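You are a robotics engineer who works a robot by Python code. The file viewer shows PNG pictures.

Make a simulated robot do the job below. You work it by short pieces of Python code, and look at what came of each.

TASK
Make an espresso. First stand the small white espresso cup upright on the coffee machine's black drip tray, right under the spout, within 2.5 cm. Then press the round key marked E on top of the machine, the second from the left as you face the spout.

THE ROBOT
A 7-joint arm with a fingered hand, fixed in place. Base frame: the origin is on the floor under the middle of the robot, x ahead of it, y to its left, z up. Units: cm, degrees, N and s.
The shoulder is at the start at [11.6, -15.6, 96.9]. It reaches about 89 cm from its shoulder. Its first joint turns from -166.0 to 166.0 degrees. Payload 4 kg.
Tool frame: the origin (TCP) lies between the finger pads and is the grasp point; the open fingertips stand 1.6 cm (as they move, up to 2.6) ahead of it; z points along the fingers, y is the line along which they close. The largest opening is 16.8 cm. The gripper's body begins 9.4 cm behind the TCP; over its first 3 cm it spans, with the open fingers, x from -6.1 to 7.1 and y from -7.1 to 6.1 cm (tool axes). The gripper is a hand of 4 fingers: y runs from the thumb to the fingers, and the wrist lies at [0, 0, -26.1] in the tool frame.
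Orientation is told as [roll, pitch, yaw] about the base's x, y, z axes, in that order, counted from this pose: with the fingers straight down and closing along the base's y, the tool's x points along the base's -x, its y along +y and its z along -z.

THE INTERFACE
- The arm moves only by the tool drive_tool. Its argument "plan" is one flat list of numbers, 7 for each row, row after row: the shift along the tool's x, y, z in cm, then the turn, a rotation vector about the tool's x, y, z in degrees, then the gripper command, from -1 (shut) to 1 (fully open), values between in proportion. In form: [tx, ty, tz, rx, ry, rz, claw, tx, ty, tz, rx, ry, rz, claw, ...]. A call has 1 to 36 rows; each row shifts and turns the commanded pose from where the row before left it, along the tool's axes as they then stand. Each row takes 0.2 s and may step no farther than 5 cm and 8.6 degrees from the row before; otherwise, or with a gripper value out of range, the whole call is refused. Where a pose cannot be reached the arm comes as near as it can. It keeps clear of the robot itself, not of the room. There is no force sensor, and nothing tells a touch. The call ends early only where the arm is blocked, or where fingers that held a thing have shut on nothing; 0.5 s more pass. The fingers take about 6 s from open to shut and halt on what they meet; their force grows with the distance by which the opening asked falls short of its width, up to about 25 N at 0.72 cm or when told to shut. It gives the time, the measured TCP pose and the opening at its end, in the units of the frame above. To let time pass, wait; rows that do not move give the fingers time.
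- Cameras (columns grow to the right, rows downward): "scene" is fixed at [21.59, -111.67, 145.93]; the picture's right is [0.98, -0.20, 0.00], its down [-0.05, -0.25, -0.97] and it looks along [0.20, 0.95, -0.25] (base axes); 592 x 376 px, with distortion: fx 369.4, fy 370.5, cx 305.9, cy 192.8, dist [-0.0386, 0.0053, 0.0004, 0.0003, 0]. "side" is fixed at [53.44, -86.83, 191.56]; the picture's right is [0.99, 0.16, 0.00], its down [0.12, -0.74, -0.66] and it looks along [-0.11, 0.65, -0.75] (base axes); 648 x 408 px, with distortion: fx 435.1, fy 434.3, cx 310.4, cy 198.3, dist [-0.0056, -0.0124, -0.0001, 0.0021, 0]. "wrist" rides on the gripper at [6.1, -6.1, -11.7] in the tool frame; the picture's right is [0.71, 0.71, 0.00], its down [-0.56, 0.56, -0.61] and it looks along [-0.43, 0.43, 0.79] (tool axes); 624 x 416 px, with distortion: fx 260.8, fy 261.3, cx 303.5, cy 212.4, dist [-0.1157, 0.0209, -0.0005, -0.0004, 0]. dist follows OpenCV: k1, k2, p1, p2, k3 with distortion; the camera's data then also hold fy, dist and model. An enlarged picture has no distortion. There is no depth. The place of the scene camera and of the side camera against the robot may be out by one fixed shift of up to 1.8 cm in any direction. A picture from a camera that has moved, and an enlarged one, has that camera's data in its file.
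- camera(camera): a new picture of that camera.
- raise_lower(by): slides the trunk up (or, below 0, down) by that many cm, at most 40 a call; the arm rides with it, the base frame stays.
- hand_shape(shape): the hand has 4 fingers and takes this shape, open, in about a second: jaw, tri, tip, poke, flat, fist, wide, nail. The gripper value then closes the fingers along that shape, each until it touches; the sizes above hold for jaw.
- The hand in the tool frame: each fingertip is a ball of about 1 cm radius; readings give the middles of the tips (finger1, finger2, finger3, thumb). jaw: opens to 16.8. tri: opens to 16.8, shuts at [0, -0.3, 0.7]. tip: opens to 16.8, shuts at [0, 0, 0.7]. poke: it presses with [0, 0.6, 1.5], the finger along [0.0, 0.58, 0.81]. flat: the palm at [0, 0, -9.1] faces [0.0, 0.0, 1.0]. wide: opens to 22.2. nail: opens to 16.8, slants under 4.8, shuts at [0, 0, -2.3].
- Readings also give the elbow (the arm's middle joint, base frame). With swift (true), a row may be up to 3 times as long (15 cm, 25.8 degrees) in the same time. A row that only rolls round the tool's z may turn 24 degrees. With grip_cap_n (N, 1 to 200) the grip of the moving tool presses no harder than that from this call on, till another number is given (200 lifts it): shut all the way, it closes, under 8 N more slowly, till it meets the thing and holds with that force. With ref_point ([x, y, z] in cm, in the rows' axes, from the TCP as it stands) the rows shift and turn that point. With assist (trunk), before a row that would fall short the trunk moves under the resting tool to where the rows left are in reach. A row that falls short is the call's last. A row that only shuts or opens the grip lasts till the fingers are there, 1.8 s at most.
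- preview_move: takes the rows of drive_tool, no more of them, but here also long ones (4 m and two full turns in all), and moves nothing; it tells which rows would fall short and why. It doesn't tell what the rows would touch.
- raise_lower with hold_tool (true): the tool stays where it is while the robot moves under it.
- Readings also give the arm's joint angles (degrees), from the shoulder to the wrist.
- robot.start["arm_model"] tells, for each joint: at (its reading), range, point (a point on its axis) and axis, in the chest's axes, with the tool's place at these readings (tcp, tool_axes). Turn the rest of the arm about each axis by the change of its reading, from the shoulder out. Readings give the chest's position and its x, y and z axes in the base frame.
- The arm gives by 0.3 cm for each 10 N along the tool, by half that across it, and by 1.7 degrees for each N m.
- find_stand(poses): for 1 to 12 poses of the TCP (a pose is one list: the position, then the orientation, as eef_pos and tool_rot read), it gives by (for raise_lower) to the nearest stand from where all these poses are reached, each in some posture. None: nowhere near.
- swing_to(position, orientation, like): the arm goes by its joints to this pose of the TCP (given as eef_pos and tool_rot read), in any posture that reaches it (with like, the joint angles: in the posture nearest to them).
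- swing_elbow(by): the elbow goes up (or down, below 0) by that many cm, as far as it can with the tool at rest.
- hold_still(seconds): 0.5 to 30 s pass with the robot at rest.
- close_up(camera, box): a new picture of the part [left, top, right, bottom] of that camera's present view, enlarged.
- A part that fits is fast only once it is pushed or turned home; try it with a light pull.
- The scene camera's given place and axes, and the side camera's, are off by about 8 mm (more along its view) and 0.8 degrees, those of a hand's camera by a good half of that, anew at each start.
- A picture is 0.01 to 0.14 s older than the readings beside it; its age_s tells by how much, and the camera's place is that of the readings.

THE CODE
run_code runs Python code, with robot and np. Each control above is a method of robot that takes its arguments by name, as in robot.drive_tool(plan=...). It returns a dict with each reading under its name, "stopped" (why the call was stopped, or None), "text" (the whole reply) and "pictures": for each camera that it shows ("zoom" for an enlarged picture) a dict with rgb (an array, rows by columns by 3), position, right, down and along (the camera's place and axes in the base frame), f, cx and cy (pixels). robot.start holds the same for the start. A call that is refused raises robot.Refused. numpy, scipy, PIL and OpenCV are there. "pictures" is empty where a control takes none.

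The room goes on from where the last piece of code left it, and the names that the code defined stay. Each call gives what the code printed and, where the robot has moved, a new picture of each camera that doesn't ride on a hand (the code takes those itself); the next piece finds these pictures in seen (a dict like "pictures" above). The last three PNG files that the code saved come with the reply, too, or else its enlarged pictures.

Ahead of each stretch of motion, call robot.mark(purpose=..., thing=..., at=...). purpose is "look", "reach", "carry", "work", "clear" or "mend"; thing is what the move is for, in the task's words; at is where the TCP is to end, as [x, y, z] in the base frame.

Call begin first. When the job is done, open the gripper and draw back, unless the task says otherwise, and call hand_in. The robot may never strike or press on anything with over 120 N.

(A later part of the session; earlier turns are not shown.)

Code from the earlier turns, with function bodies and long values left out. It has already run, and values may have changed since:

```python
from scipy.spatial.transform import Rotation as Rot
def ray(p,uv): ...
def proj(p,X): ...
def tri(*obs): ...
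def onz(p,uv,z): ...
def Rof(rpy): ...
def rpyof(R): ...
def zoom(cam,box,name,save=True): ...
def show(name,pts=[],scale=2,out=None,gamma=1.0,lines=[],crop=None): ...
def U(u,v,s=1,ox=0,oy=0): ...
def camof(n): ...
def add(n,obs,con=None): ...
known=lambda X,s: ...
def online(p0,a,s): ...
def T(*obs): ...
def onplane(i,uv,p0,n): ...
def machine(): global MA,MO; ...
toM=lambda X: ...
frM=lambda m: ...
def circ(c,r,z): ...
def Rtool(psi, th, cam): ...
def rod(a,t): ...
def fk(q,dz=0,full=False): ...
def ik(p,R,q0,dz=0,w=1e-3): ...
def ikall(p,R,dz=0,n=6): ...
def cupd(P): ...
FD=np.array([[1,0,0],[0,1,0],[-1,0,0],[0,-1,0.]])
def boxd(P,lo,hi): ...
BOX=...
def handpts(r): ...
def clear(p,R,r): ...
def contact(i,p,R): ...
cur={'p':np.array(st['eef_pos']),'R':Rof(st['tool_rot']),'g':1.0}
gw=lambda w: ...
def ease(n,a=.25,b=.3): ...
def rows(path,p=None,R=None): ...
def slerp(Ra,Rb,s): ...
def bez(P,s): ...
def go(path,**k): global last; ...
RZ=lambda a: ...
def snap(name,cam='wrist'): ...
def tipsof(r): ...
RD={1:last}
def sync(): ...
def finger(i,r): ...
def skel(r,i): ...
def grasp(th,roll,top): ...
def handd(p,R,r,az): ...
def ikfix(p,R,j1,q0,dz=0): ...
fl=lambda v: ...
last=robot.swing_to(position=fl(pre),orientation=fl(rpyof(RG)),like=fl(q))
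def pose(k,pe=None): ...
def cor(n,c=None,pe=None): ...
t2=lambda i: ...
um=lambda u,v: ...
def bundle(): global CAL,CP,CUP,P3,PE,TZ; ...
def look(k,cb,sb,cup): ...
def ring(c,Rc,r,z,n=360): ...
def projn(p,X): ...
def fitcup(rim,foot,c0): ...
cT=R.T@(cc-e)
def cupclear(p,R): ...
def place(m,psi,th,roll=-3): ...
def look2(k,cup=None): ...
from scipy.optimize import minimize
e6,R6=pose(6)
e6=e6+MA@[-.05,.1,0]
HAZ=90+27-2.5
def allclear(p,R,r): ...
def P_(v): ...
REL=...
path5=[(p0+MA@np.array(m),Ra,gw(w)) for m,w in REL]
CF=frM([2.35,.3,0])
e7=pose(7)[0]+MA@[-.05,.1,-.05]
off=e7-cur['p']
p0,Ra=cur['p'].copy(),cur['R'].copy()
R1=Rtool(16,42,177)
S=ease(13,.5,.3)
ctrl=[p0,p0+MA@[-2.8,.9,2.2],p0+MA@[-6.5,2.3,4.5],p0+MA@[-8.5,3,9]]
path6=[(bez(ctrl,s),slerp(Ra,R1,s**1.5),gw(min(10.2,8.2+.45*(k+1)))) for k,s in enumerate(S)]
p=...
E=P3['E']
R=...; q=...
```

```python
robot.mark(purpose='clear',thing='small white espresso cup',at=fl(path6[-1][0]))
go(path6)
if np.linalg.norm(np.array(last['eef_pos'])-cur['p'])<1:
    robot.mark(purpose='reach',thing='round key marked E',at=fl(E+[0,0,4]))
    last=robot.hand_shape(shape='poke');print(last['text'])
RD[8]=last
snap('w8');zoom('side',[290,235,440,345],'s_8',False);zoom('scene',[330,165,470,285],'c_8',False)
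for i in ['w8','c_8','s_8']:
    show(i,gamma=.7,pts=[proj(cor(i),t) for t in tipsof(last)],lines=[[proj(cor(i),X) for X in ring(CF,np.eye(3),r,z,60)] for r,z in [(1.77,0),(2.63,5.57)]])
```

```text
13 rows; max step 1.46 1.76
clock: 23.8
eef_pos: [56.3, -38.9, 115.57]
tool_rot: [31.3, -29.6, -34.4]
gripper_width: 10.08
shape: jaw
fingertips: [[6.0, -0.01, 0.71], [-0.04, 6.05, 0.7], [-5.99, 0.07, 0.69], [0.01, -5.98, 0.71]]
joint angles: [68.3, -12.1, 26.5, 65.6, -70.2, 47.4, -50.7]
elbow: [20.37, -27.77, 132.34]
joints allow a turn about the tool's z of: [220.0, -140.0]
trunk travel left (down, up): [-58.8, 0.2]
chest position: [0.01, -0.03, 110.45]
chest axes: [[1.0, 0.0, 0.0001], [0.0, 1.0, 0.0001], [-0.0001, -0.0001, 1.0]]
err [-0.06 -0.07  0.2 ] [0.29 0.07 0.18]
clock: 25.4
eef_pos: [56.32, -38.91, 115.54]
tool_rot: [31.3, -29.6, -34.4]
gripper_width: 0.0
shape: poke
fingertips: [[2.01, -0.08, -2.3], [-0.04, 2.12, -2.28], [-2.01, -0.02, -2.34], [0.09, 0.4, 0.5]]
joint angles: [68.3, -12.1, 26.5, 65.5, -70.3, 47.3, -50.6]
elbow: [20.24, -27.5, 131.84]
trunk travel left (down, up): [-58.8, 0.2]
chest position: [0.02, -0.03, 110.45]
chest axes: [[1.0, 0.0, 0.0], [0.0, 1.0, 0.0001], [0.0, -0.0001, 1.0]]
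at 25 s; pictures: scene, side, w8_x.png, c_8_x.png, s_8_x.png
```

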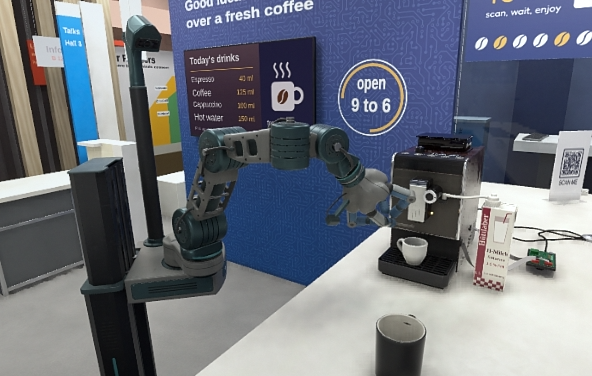

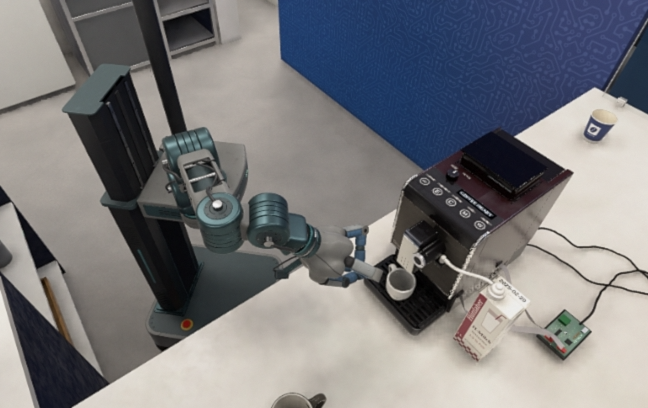

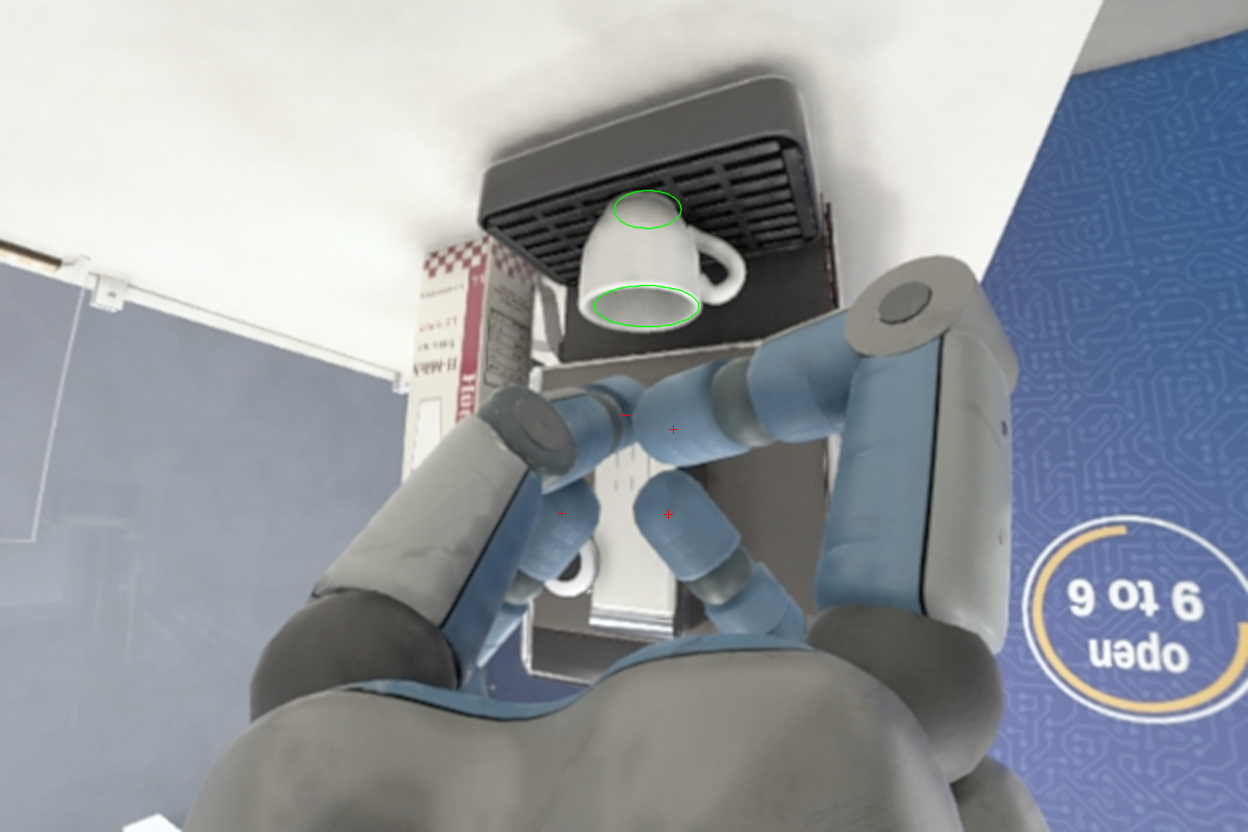

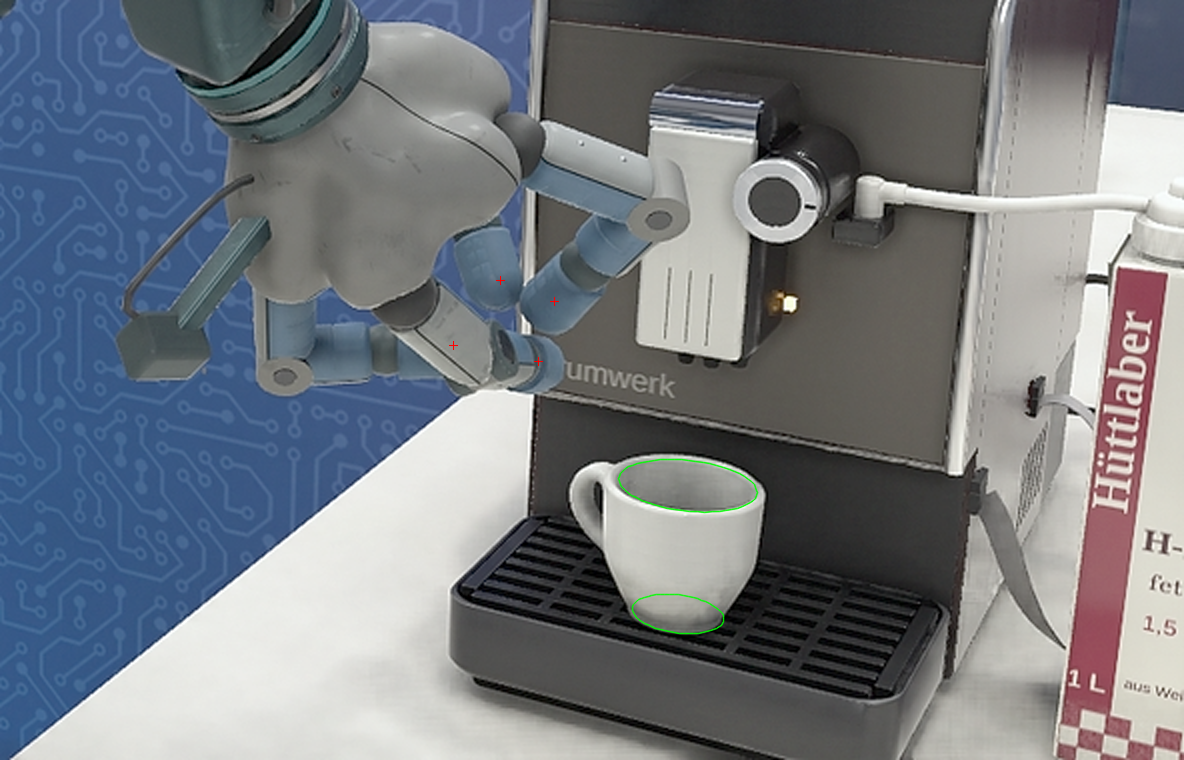

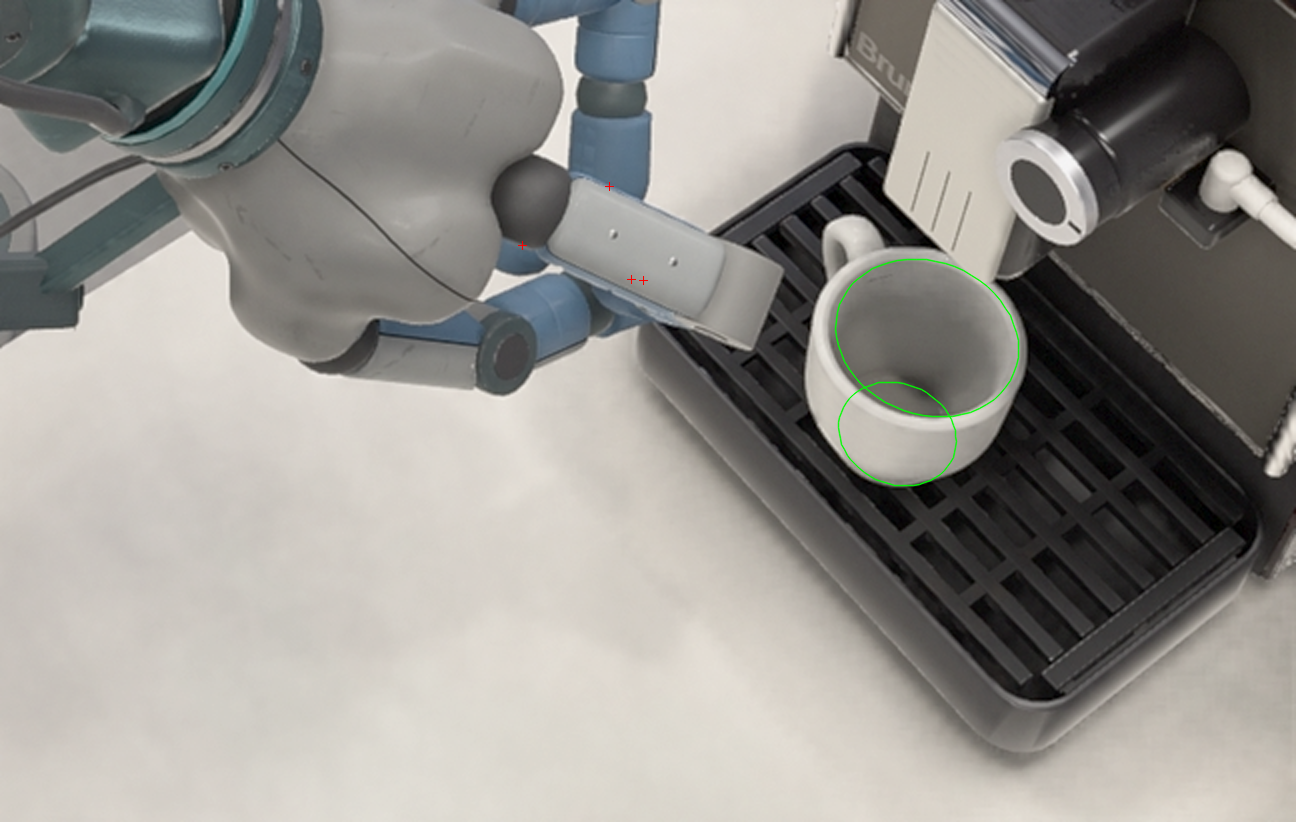

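```python
def finger2(i,r,z):
    b=np.array([4.5,-9.45]);t=np.array([r,z]);L1,L2=5.55,5.8;D=np.linalg.norm(t-b);d=(t-b)/D
    a=(L1*L1-L2*L2+D*D)/(2*D);k=b+d*a+np.array([d[1],-d[0]])*np.sqrt(max(0,L1*L1-a*a))
    s=np.linspace(0,1,20)[:,None];c=np.r_[t+(k-t)*s,k+(b-k)*s];rad=np.r_[np.full(15,1.),np.full(25,1.25)]
    return c[:,:1]*FD[i]+c[:,1:]*np.array([0,0,1]),rad
PK=[finger2(i,2.05,-2.3) for i in range(3)]+[tuple(x[9:] for x in finger2(3,-.3,.55))]
hp,hr=handpts(4);PKP=np.r_[np.concatenate([a for a,b in PK]),hp[-6:]];PKR=np.r_[np.concatenate([b for a,b in PK]),hr[-6:]]
TT=np.array([0,.35,.52])
def topd(W,lo,hi,r):
    q=np.c_[np.maximum(lo+r-W[:,0],0),np.maximum(W[:,2]-(hi-r),0)];return np.linalg.norm(q,axis=1)-r
def pokeclear(p,R):
    W=toM(p+PKP@R.T)
    def ext(d,lo,hi):
        s=np.maximum(lo-W[:,1],W[:,1]-hi);return np.where((d>0)&(s>0),np.hypot(d,s),np.maximum(d,s))
    d={'top':ext(topd(W,6.6,26.05,2),-9.2,9.2),'rail':ext(topd(W,6.3,26.4,2.2),8.4,9.25),'keys':np.min([boxd(W,[9.05,l-1,25],[11.05,l+1,26.14]) for l in (6.8,0.03,-3.33)],0),'knob':boxd(W,[14.1,3.3,25],[16.7,5.9,27.4]),'hop':boxd(W,[18.5,-7,25],[30,7.2,29.8]),'spout':np.minimum(boxd(W,*BOX['spout']),boxd(W,*BOX['dial']))}
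    return {k:round(float((v-PKR).min()),2) for k,v in d.items()}
def keypose(R,h): return E+[0,0,1+h]-R@TT,R
res=[]
for psi in [-35,-30,-25,-20,-15,-10,-5,0,5]:
    for th in range(30,66,2):
        R=Rtool(psi,th,180);q,e=min([ik(*keypose(R,2.0),np.array(q0,float),5.5) for q0 in ([35,-12,30,30,-20,70,0],[40,-5,25,35,-60,60,0])],key=lambda o:o[1])
        if e<.02:break
    th+=1
    o=[]
    for roll in range(0,360,15):
        R=Rtool(psi,th,roll);c=pokeclear(*keypose(R,0));o.append((min(c.values()),roll,c['keys'],round(float(np.degrees(np.arcsin(-(R@[0,.58,.81])[2]))))))
    print(psi,th,q.round(0),sorted(o)[::-1][:7])
zoom('scene',[385,140,445,180],'c_k2',False);show('c_k2',gamma=.7)
zoom('side',[398,160,468,210],'s_k2',False);show('s_k2',gamma=.7)
```

```text
-35 41 [ 20.   7.  36.   7. -37.  99.  -1.] [(0.82, 270, 0.82, 20), (0.75, 105, 1.25, 53), (0.67, 195, 0.67, 16), (0.67, 0, 1.32, 62), (0.64, 255, 0.64, 16), (0.62, 90, 1.22, 62), (0.62, 15, 1.16, 70)]
-30 39 [ 23.   3.  32.  15. -28.  96. -14.] [(1.16, 105, 1.43, 54), (0.99, 15, 1.34, 71), (0.9, 270, 0.9, 22), (0.9, 0, 1.37, 63), (0.89, 90, 1.3, 63), (0.8, 195, 0.8, 18), (0.73, 255, 0.73, 18)]
-25 39 [ 30.  -6.  28.  23. -25.  91. -20.] [(1.35, 105, 1.54, 54), (1.25, 15, 1.41, 71), (0.92, 0, 1.32, 63), (0.9, 270, 0.9, 22), (0.9, 90, 1.3, 63), (0.89, 285, 1.13, 27), (0.82, 195, 0.88, 18)]
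-20 39 [ 39. -18.  28.  25. -12.  90. -33.] [(1.4, 105, 1.65, 54), (1.37, 15, 1.48, 71), (1.09, 285, 1.13, 27), (0.93, 0, 1.32, 63), (0.91, 90, 1.3, 63), (0.9, 270, 0.9, 22), (0.84, 195, 0.98, 18)]
-15 39 [ 41. -25.  34.  13.  11.  95. -57.] [(1.45, 105, 1.66, 54), (1.42, 15, 1.58, 71), (1.16, 120, 1.43, 46), (1.13, 285, 1.13, 27), (1.0, 30, 1.35, 79), (0.94, 0, 1.33, 63), (0.91, 90, 1.3, 63)]
-10 41 [ 39. -23.  39.   3.  27.  99. -77.] [(1.36, 15, 1.61, 70), (1.33, 105, 1.57, 53), (1.13, 120, 1.48, 45), (1.13, 30, 1.35, 78), (1.05, 285, 1.05, 25), (0.82, 270, 0.82, 20), (0.81, 300, 1.1, 31)]
-5 49 [ 50. -19.  21.  41. -50.  65. -16.] [(0.84, 15, 1.22, 66), (0.76, 120, 1.35, 40), (0.73, 105, 1.1, 49), (0.72, 30, 1.15, 73), (0.71, 285, 0.76, 18), (0.43, 300, 0.9, 25), (0.42, 270, 0.49, 13)]
0 53 [ 52. -18.  16.  52. -49.  55. -24.] [(0.62, 120, 1.35, 37), (0.59, 30, 1.16, 69), (0.56, 285, 0.6, 15), (0.55, 15, 0.98, 63), (0.41, 105, 0.85, 46), (0.29, 300, 0.93, 22), (0.27, 135, 1.03, 29)]
5 55 [ 56. -20.  22.  43. -59.  52. -19.] [(0.6, 120, 1.26, 36), (0.57, 30, 1.27, 67), (0.49, 285, 0.52, 13), (0.4, 15, 0.86, 61), (0.28, 300, 0.87, 20), (0.28, 135, 1.16, 28), (0.28, 45, 0.97, 70)]
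at 25 s; pictures: c_k2_x.png, s_k2_x.png
```

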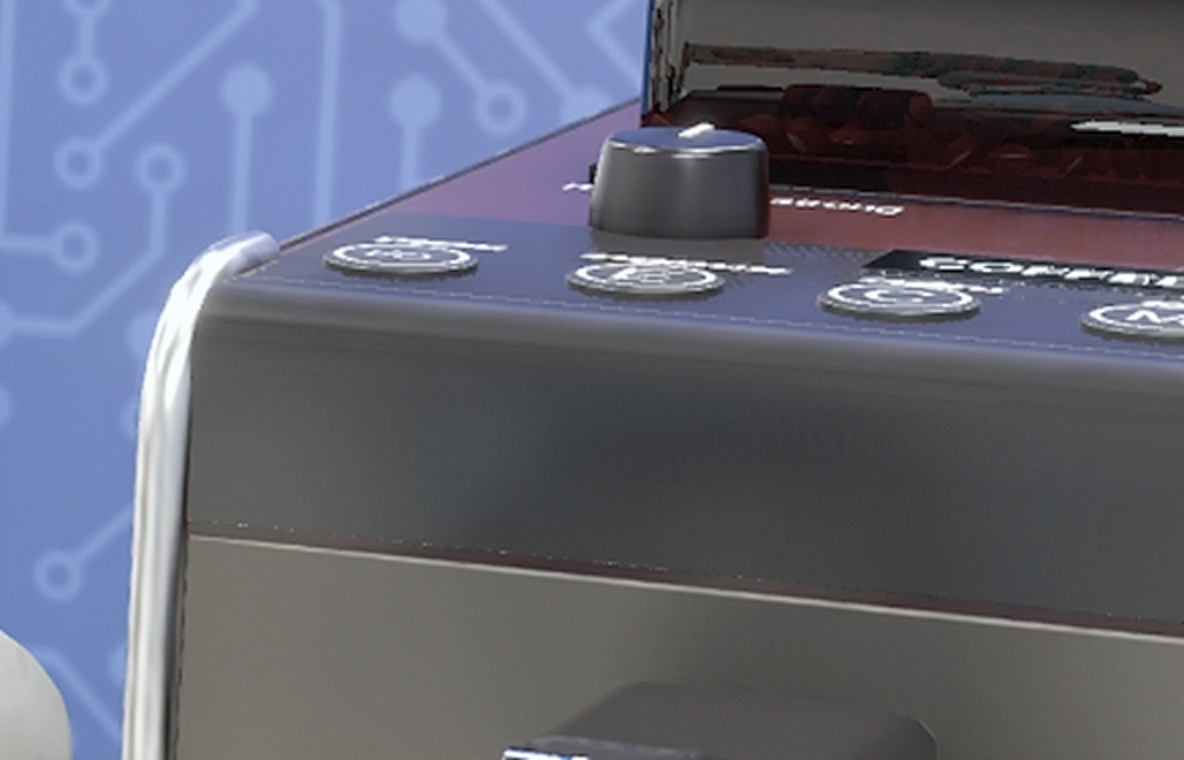

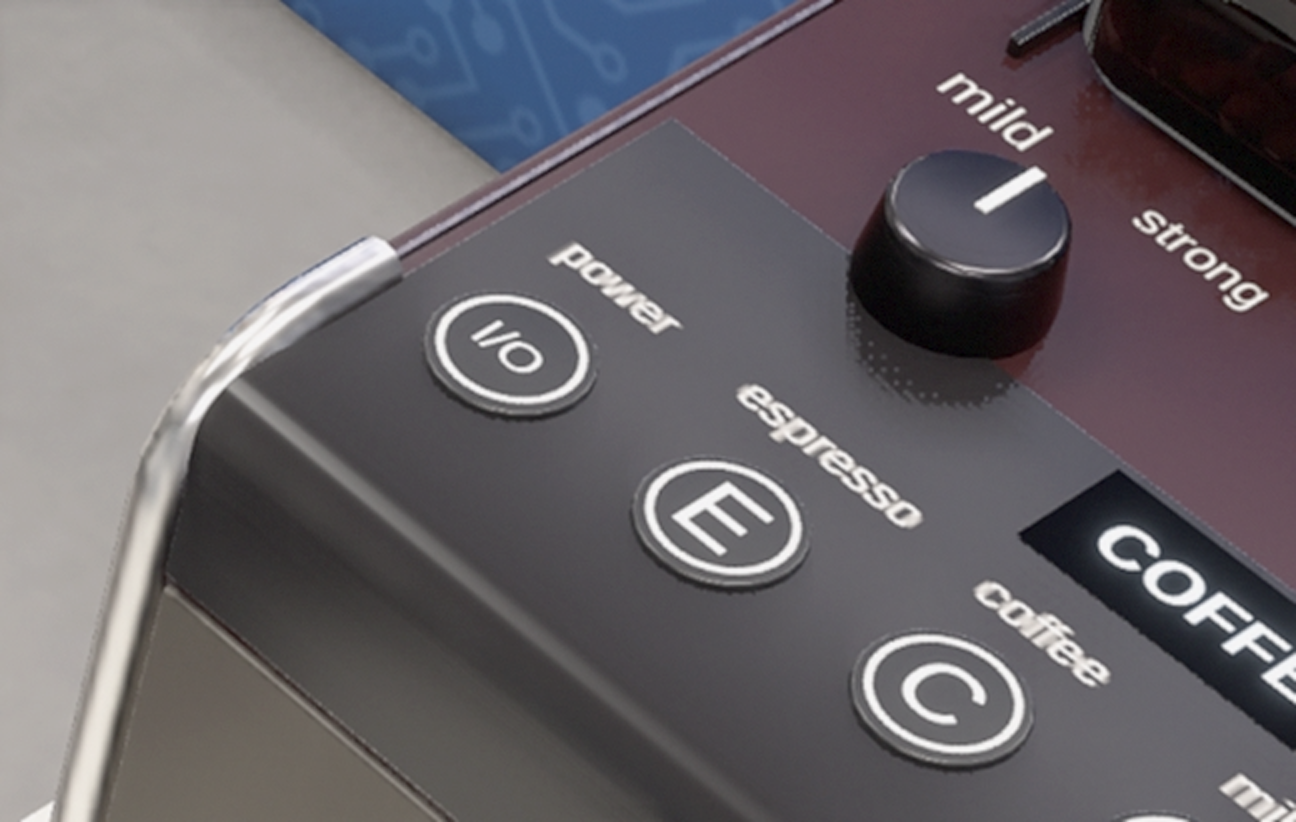

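```python
print(T(('c_k2',U(645,275,2)),('s_k2',U(722,519,2))),E)
qn=np.array(last['joint angles'])
for psi,th in [(-10,44),(-13,44),(-16,44),(-13,46),(-13,42)]:
    for roll in [108,112,116]:
        R=Rtool(psi,th,roll);print(psi,th,roll,pokeclear(*keypose(R,0)),ik(*keypose(R,1.8),qn,5.5)[0].round(0))
RK=Rtool(-13,44,111);pK,_=keypose(RK,1.8)
cur['p']=np.array(last['eef_pos']);p0,Ra=cur['p'].copy(),cur['R'].copy()
S=ease(18,.3,.4)
ctrl=[p0,p0+[0,2,10],pK+[-8,-4,2.0],pK]
path7=[(bez(ctrl,s),slerp(Ra,RK,1-(1-s)**1.25),1.0) for s in S]
q=qn
for p,R,g in path7:
    q,e=ik(p,R,q,5.5);print(toM(p+R@TT),q.round(0),round(e,2),min(pokeclear(p,R).values()))
print(robot.preview_move(plan=rows(path7+[keypose(RK,-.4)+(1.0,)]))['text'])
```

```text
(array([ 68.56, -26.55, 128.47]), [0.02, 0.02]) [ 68.53 -26.6  128.47]
-10 44 108 {'top': 1.2, 'rail': 1.25, 'keys': 1.49, 'knob': 3.35, 'hop': 6.3, 'spout': 6.16} [ 53. -30.  23.  37. -32.  74. -95.]
-10 44 112 {'top': 1.12, 'rail': 1.41, 'keys': 1.56, 'knob': 3.25, 'hop': 6.37, 'spout': 6.21} [ 53. -30.  23.  37. -32.  74. -91.]
-10 44 116 {'top': 1.04, 'rail': 1.48, 'keys': 1.46, 'knob': 3.15, 'hop': 6.06, 'spout': 6.22} [ 53. -30.  23.  37. -32.  74. -87.]
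-13 44 108 {'top': 1.16, 'rail': 1.25, 'keys': 1.49, 'knob': 3.17, 'hop': 6.27, 'spout': 6.28} [ 46. -20.  23.  36. -38.  75. -89.]
-13 44 112 {'top': 1.08, 'rail': 1.41, 'keys': 1.47, 'knob': 3.06, 'hop': 6.0, 'spout': 6.29} [ 45. -19.  22.  36. -39.  75. -85.]
-13 44 116 {'top': 0.99, 'rail': 1.24, 'keys': 1.38, 'knob': 2.97, 'hop': 5.68, 'spout': 6.31} [ 45. -18.  22.  36. -39.  75. -80.]
-16 44 108 {'top': 1.13, 'rail': 1.25, 'keys': 1.49, 'knob': 2.97, 'hop': 5.94, 'spout': 6.36} [ 38.  -8.  25.  30. -51.  78. -77.]
-16 44 112 {'top': 1.04, 'rail': 1.29, 'keys': 1.39, 'knob': 2.87, 'hop': 5.62, 'spout': 6.37} [ 38.  -8.  25.  30. -51.  78. -72.]
-16 44 116 {'top': 0.94, 'rail': 1.0, 'keys': 1.29, 'knob': 2.77, 'hop': 5.29, 'spout': 6.39} [ 38.  -8.  25.  30. -52.  77. -68.]
-13 46 108 {'top': 1.06, 'rail': 1.11, 'keys': 1.39, 'knob': 3.17, 'hop': 6.36, 'spout': 6.17} [ 40.  -8.  27.  27. -60.  74. -71.]
-13 46 112 {'top': 0.97, 'rail': 1.29, 'keys': 1.4, 'knob': 3.07, 'hop': 6.05, 'spout': 6.18} [ 40.  -8.  27.  27. -60.  74. -67.]
-13 46 116 {'top': 0.88, 'rail': 1.12, 'keys': 1.3, 'knob': 2.97, 'hop': 5.74, 'spout': 6.2} [ 40.  -8.  27.  27. -61.  74. -63.]
-13 42 108 {'top': 1.26, 'rail': 1.38, 'keys': 1.58, 'knob': 3.16, 'hop': 6.15, 'spout': 6.38} [  57.  -44.   35.   15.    6.   88. -122.]
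-13 42 112 {'top': 1.19, 'rail': 1.54, 'keys': 1.55, 'knob': 3.05, 'hop': 5.94, 'spout': 6.39} [  57.  -45.   35.   15.    5.   88. -118.]
-13 42 116 {'top': 1.11, 'rail': 1.36, 'keys': 1.45, 'knob': 2.96, 'hop': 5.62, 'spout': 6.41} [  57.  -45.   35.   15.    5.   88. -114.]
[-6.68  3.42 13.3 ] [ 68. -12.  26.  65. -70.  48. -51.] 0.0 6.56
[-6.52  3.56 14.22] [ 68. -12.  26.  63. -71.  49. -50.] 0.0 6.61
[-6.21  3.77 15.64] [ 67. -12.  26.  60. -73.  50. -49.] 0.0 6.65
[-5.7   4.03 17.41] [ 66. -11.  26.  54. -77.  53. -46.] 0.0 6.75
[-4.98  4.31 19.33] [ 63.  -8.  28.  45. -84.  55. -39.] 0.11 6.5
[-4.08  4.57 21.2 ] [ 61.  -7.  26.  43. -84.  56. -40.] 0.49 6.25
[-3.03  4.79 22.92] [ 59.  -7.  24.  43. -83.  58. -42.] 0.85 6.15
[-1.85  4.95 24.48] [ 59. -10.  22.  44. -79.  60. -47.] 1.14 5.79
[-0.55  5.05 25.86] [ 59. -13.  20.  45. -73.  63. -52.] 1.34 5.41
[ 0.86  5.07 27.03] [ 59. -18.  18.  45. -67.  65. -58.] 1.42 5.07
[ 2.38  5.01 27.97] [ 60. -23.  18.  45. -58.  68. -65.] 1.37 4.76
[ 3.98  4.85 28.67] [ 60. -28.  18.  44. -49.  71. -72.] 1.18 4.33
[ 5.56  4.61 29.08] [ 60. -33.  19.  42. -40.  73. -80.] 0.88 3.97
[ 7.02  4.3  29.25] [ 59. -36.  21.  39. -32.  75. -87.] 0.54 3.69
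[ 8.27  3.98 29.22] [ 58. -37.  23.  36. -26.  77. -93.] 0.23 3.53
[ 9.23  3.7  29.1 ] [ 56. -36.  24.  34. -25.  77. -94.] 0.0 3.22
[ 9.83  3.5  28.99] [ 57. -36.  28.  27. -29.  80. -90.] 0.0 2.91
[10.03  3.44 28.94] [ 56. -36.  29.  26. -29.  80. -90.] 0.0 2.8
19 rows; max step 2.2 4.18
would fall short: row 6, 7, 8, 9, 10, 12 (row 6: joint 5 at its end (1 is at the shoulder); short by 1.8 cm and 4.0 degrees; another posture of the arm reaches the last pose; with assist the robot looks for a place from which the rows are in reach)
fingertips at the last pose, as now bent (base frame): [[65.2, -26.9, 130.0], [66.5, -24.4, 130.7], [68.0, -25.9, 132.6], [68.5, -26.5, 129.1]]
at 25 s; pictures: scene, side
```

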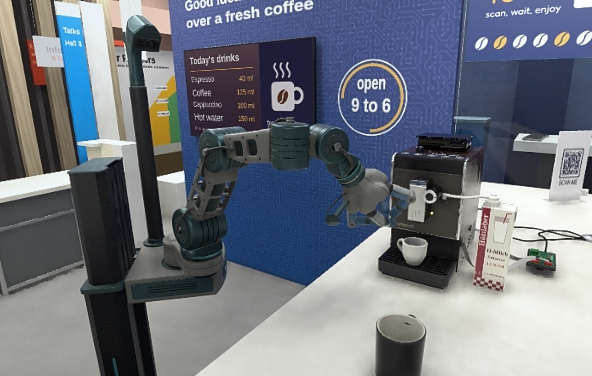

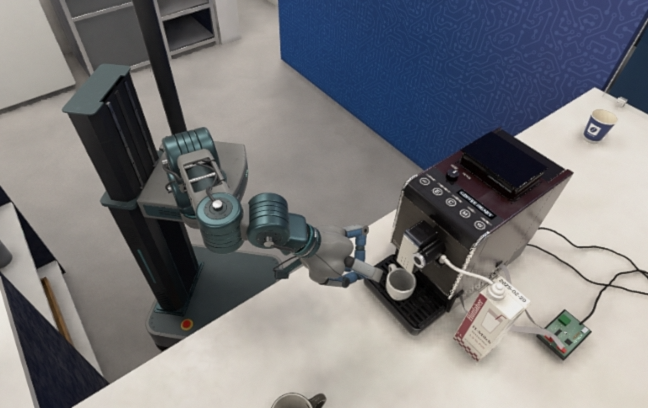

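```python
E=np.array([68.55,-26.57,128.47])
RK=Rtool(-16,45,109);pK,_=keypose(RK,1.8)
ctrl=[p0,p0+[0,3,9],pK+[-8,-2,1.2],pK]
def ori(s):
    u=1-(1-s)**1.8;return Rtool(16-32*u,42+3*u+3*np.sin(np.pi*s),177-68*s)
path7=[(bez(ctrl,s),ori(s),1.0) for s in S]
q=qn
for p,R,g in path7:
    q,e=ik(p,R,q,5.5);print(toM(p+R@TT),q.round(0),round(e,2),min(pokeclear(p,R).values()))
print(robot.preview_move(plan=rows(path7+[keypose(RK,-.4)+(1.0,)]))['text'])
print([min(pokeclear(*fk(qn+(q-qn)*s,5.5)).values()) for s in np.linspace(0,1,15)])
for g in (-1,1): print(robot.preview_move(plan=[0,0,0,0,0,0,g])['text'])
```

```text
[-6.65  3.44 13.27] [ 68. -12.  26.  66. -69.  47. -52.] 0.0 6.56
[-6.43  3.63 14.11] [ 68. -13.  23.  69. -67.  47. -53.] 0.0 6.6
[-6.01  3.93 15.42] [ 68. -14.  20.  72. -64.  46. -56.] 0.0 6.62
[-5.36  4.31 17.07] [ 68. -15.  16.  74. -61.  46. -58.] 0.0 6.68
[-4.5   4.71 18.88] [ 67. -15.  11.  77. -57.  46. -61.] 0.0 6.36
[-3.46  5.08 20.66] [ 65. -16.   8.  78. -54.  47. -64.] 0.0 5.81
[-2.31  5.39 22.33] [ 62. -16.   5.  78. -50.  48. -66.] 0.0 5.17
[-1.04  5.63 23.87] [ 60. -16.   3.  78. -46.  50. -69.] 0.0 4.69
[ 0.31  5.78 25.25] [ 56. -15.   1.  77. -42.  52. -73.] 0.0 4.27
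[ 1.74  5.81 26.45] [ 53. -14.   1.  75. -38.  55. -77.] 0.0 4.01
[ 3.23  5.72 27.46] [ 49. -13.   1.  72. -34.  58. -81.] 0.0 3.64
[ 4.74  5.5  28.23] [ 45. -11.   2.  69. -31.  60. -86.] 0.0 3.4
[ 6.19  5.14 28.74] [ 41.  -9.   4.  66. -28.  63. -91.] 0.0 3.3
[ 7.5  4.7 29. ] [ 38.  -8.   6.  62. -25.  65. -95.] 0.0 3.27
[ 8.58  4.24 29.07] [ 35.  -6.   8.  59. -24.  66. -98.] 0.0 3.09
[ 9.4   3.83 29.03] [  34.   -6.   10.   56.  -23.   68. -101.] 0.0 2.86
[ 9.9   3.54 28.97] [  33.   -5.   12.   54.  -23.   68. -102.] 0.0 2.73
[10.07  3.44 28.94] [  33.   -5.   12.   53.  -23.   69. -103.] 0.0 2.69
19 rows; max step 2.2 4.1
every row is in reach
fingertips at the last pose, as now bent (base frame): [[65.2, -26.8, 130.0], [66.5, -24.3, 130.6], [68.0, -25.8, 132.6], [68.5, -26.4, 129.1]]
[6.63, 5.32, 4.13, 3.08, 1.9, 0.77, -0.31, -0.16, -0.68, -1.14, -0.97, -0.15, 0.78, 1.8, 2.69]
every row is in reach
fingertips at the last pose, as now bent (base frame): [[53.4, -38.3, 116.3], [55.4, -37.5, 118.2], [56.2, -40.3, 118.4], [56.8, -38.4, 115.4]]
every row is in reach
fingertips at the last pose, as now bent (base frame): [[53.4, -38.3, 116.3], [55.4, -37.5, 118.2], [56.2, -40.3, 118.4], [56.8, -38.4, 115.4]]
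at 25 s; pictures: scene, side
```

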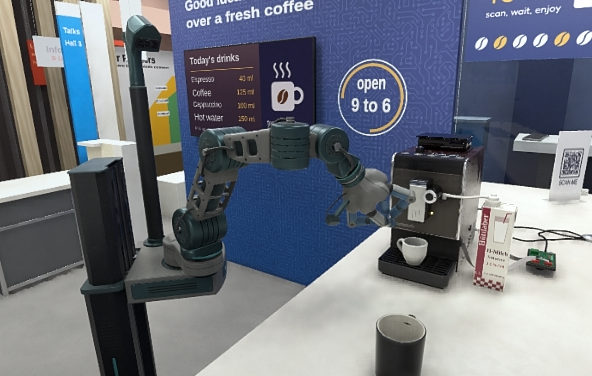

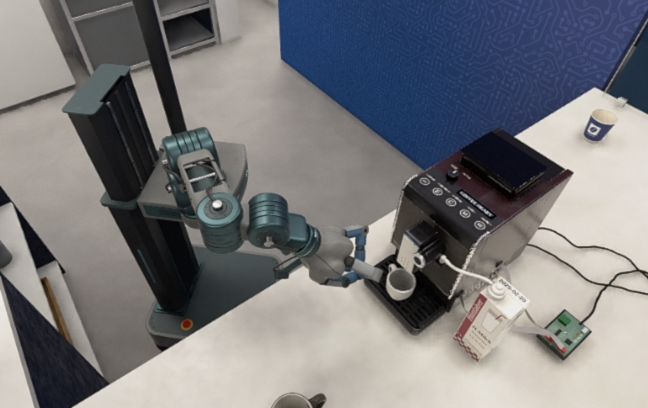

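```python
robot.mark(purpose='reach',thing='round key marked E',at=fl(pK))
go(path7)
def look3(k):
    RD[k]=last
    snap('w%d'%k);zoom('side',[385,145,505,235],'s_%d'%k,False);zoom('scene',[370,115,470,185],'c_%d'%k,False)
    t=tipsof(last)[3];print('tip - E',t-E)
    for i in ['w%d'%k,'c_%d'%k,'s_%d'%k]:
        show(i,gamma=.7,pts=[proj(cor(i),x) for x in [t,E,P3['P'],P3['C'],P3['M'],P3['W']]])
look3(9)
```

```text
18 rows; max step 2.11 4.1
clock: 29.5
eef_pos: [68.26, -26.71, 131.74]
tool_rot: [-23.7, -39.4, 18.6]
gripper_width: 0.0
shape: poke
fingertips: [[2.08, -0.01, -2.57], [0.0, 2.05, -2.62], [-2.1, 0.01, -2.6], [0.03, -0.02, 0.68]]
joint angles: [32.5, -5.0, 11.2, 54.7, -22.0, 68.1, -103.6]
elbow: [27.64, -12.97, 135.62]
joints allow a turn about the tool's z of: [350.0, -100.0]
trunk travel left (down, up): [-58.8, 0.2]
chest position: [0.03, -0.0, 110.45]
chest axes: [[1.0, 0.0, 0.0], [0.0, 1.0, -0.0002], [0.0, 0.0002, 1.0]]
err [ 0.05  0.09 -0.01] [-0.04  0.05 -0.01]
tip - E [ 0.15 -0.3   2.78]
at 30 s; pictures: scene, side, w9_x.png, c_9_x.png, s_9_x.png
```

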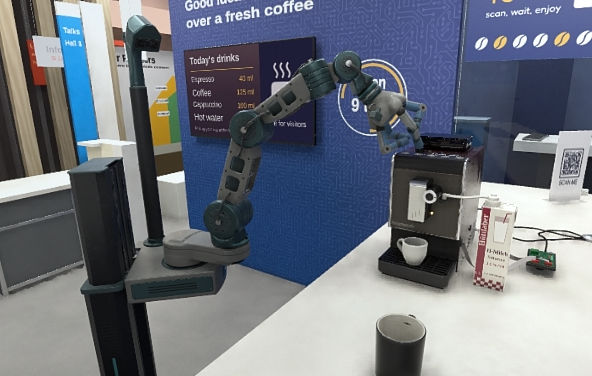

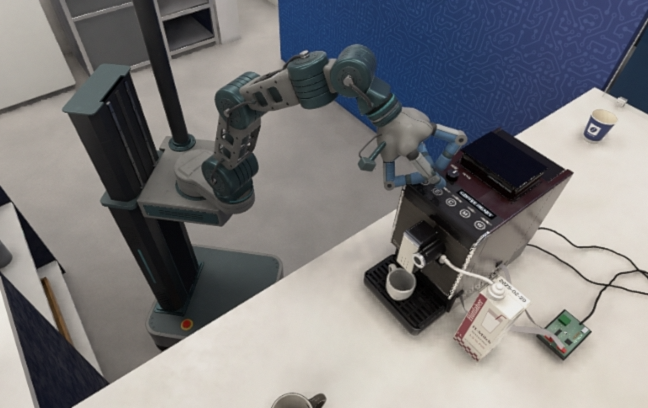

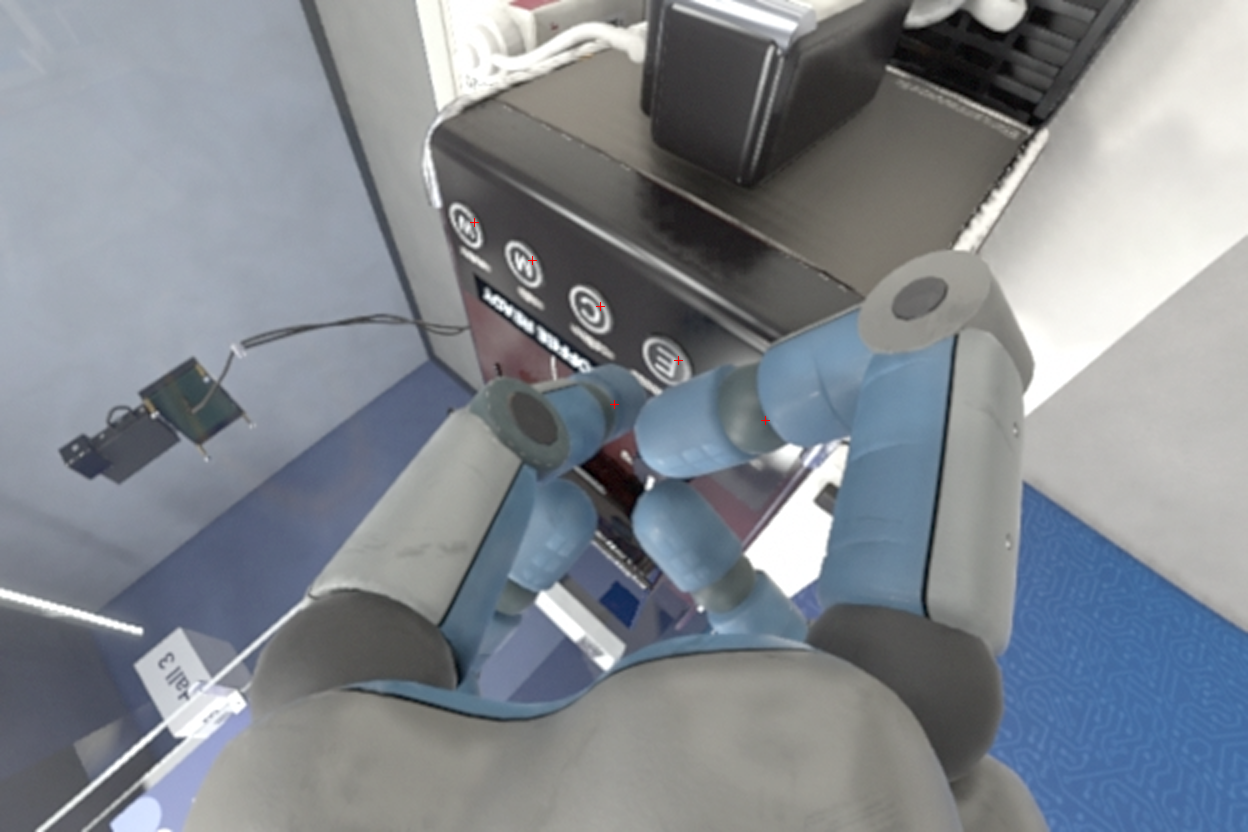

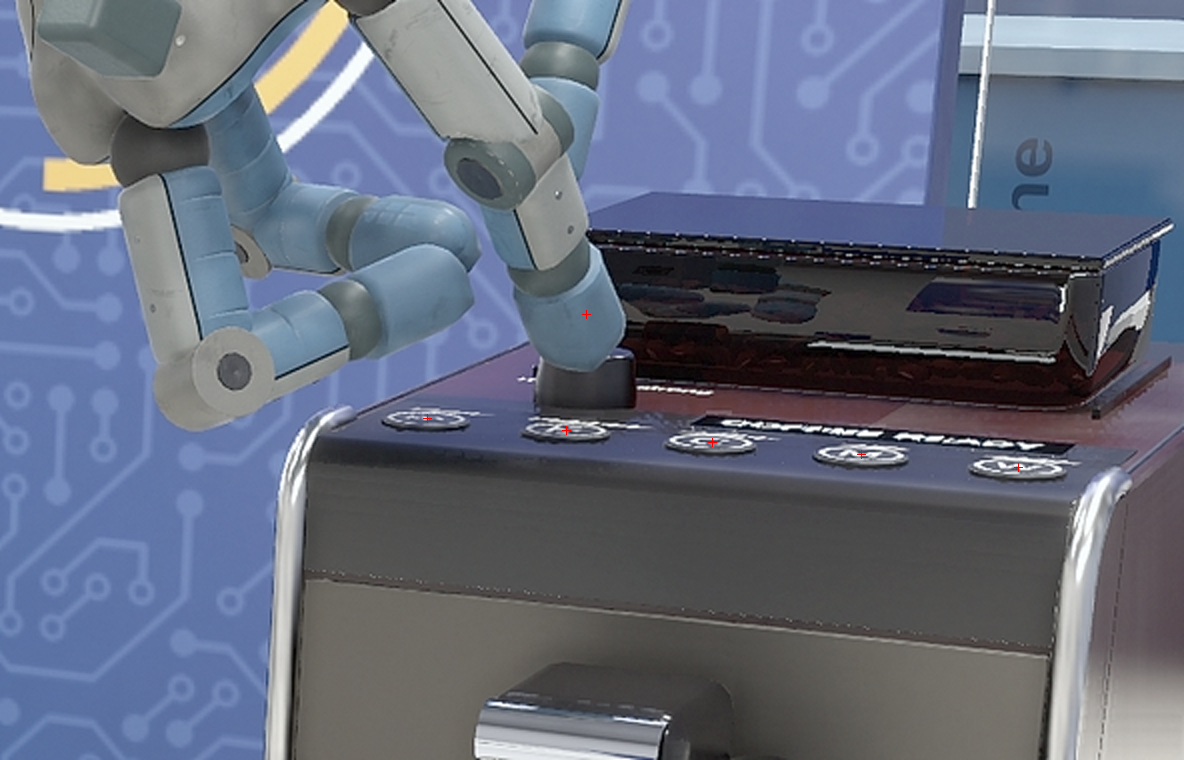

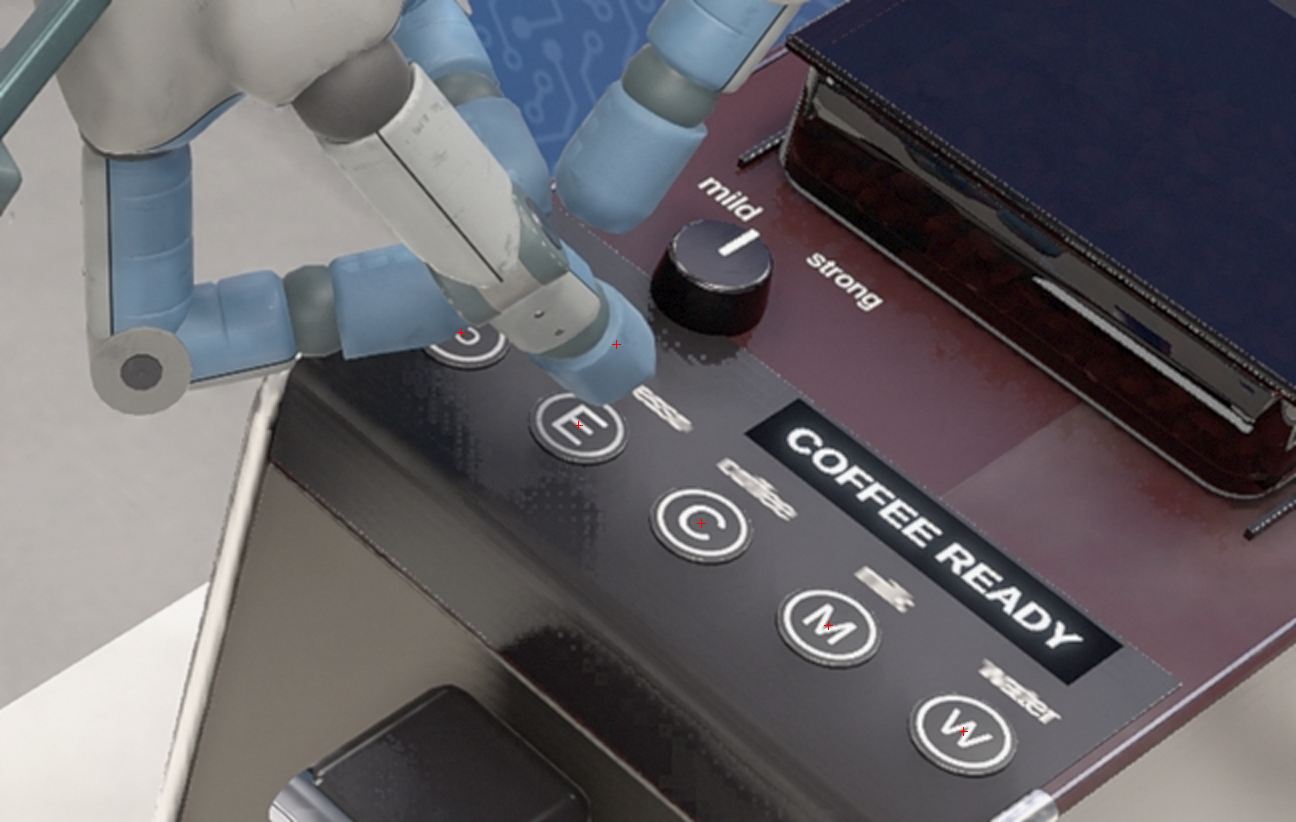

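```python
tv,er=T(('c_9',U(577,323,2)),('s_9',U(604,350,2)));print(tv-E,er)
Ew=onz(cor('w9'),U(666,360,2),E[2]+.1);print('wrist E',Ew-E,'tip-Ew',tipsof(last)[3]-Ew)
d=((tv-E)+(tipsof(last)[3]-Ew))/2;print(d)
p0=cur['p'].copy();depth=d[2]-1+.45
S=ease(7,.25,.6)
path8=[(p0+np.r_[-d[:2]*min(1,s*1.8),-depth*s],RK,1.0) for s in S]
robot.mark(purpose='work',thing='round key marked E',at=fl(path8[-1][0]))
go(path8);look3(10)
```

```text
[-0.06 -0.29  2.57] [0.01, 0.01]
wrist E [ 0.44 -0.09  0.1 ] tip-Ew [-0.28 -0.21  2.68]
[-0.17 -0.25  2.63]
7 rows; max step 0.44 0.0
clock: 31.2
eef_pos: [68.25, -26.5, 130.24]
tool_rot: [-24.3, -39.9, 18.9]
gripper_width: 0.0
shape: poke
fingertips: [[2.08, -0.01, -2.57], [0.0, 2.05, -2.62], [-2.1, 0.01, -2.6], [0.03, -0.02, 0.68]]
joint angles: [29.0, -1.0, 7.5, 63.9, -18.3, 62.3, -108.1]
elbow: [26.67, -11.29, 135.9]
joints allow a turn about the tool's z of: [360.0, -110.0]
trunk travel left (down, up): [-58.8, 0.2]
chest position: [-0.02, -0.0, 110.46]
chest axes: [[1.0, 0.0, 0.0004], [0.0, 1.0, -0.0002], [-0.0004, 0.0002, 1.0]]
err [-0.14  0.05  0.57] [-0.32 -0.57 -0.1 ]
tip - E [ 0.15 -0.09  1.28]
at 31 s; pictures: scene, side, w10_x.png, c_10_x.png, s_10_x.png
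```

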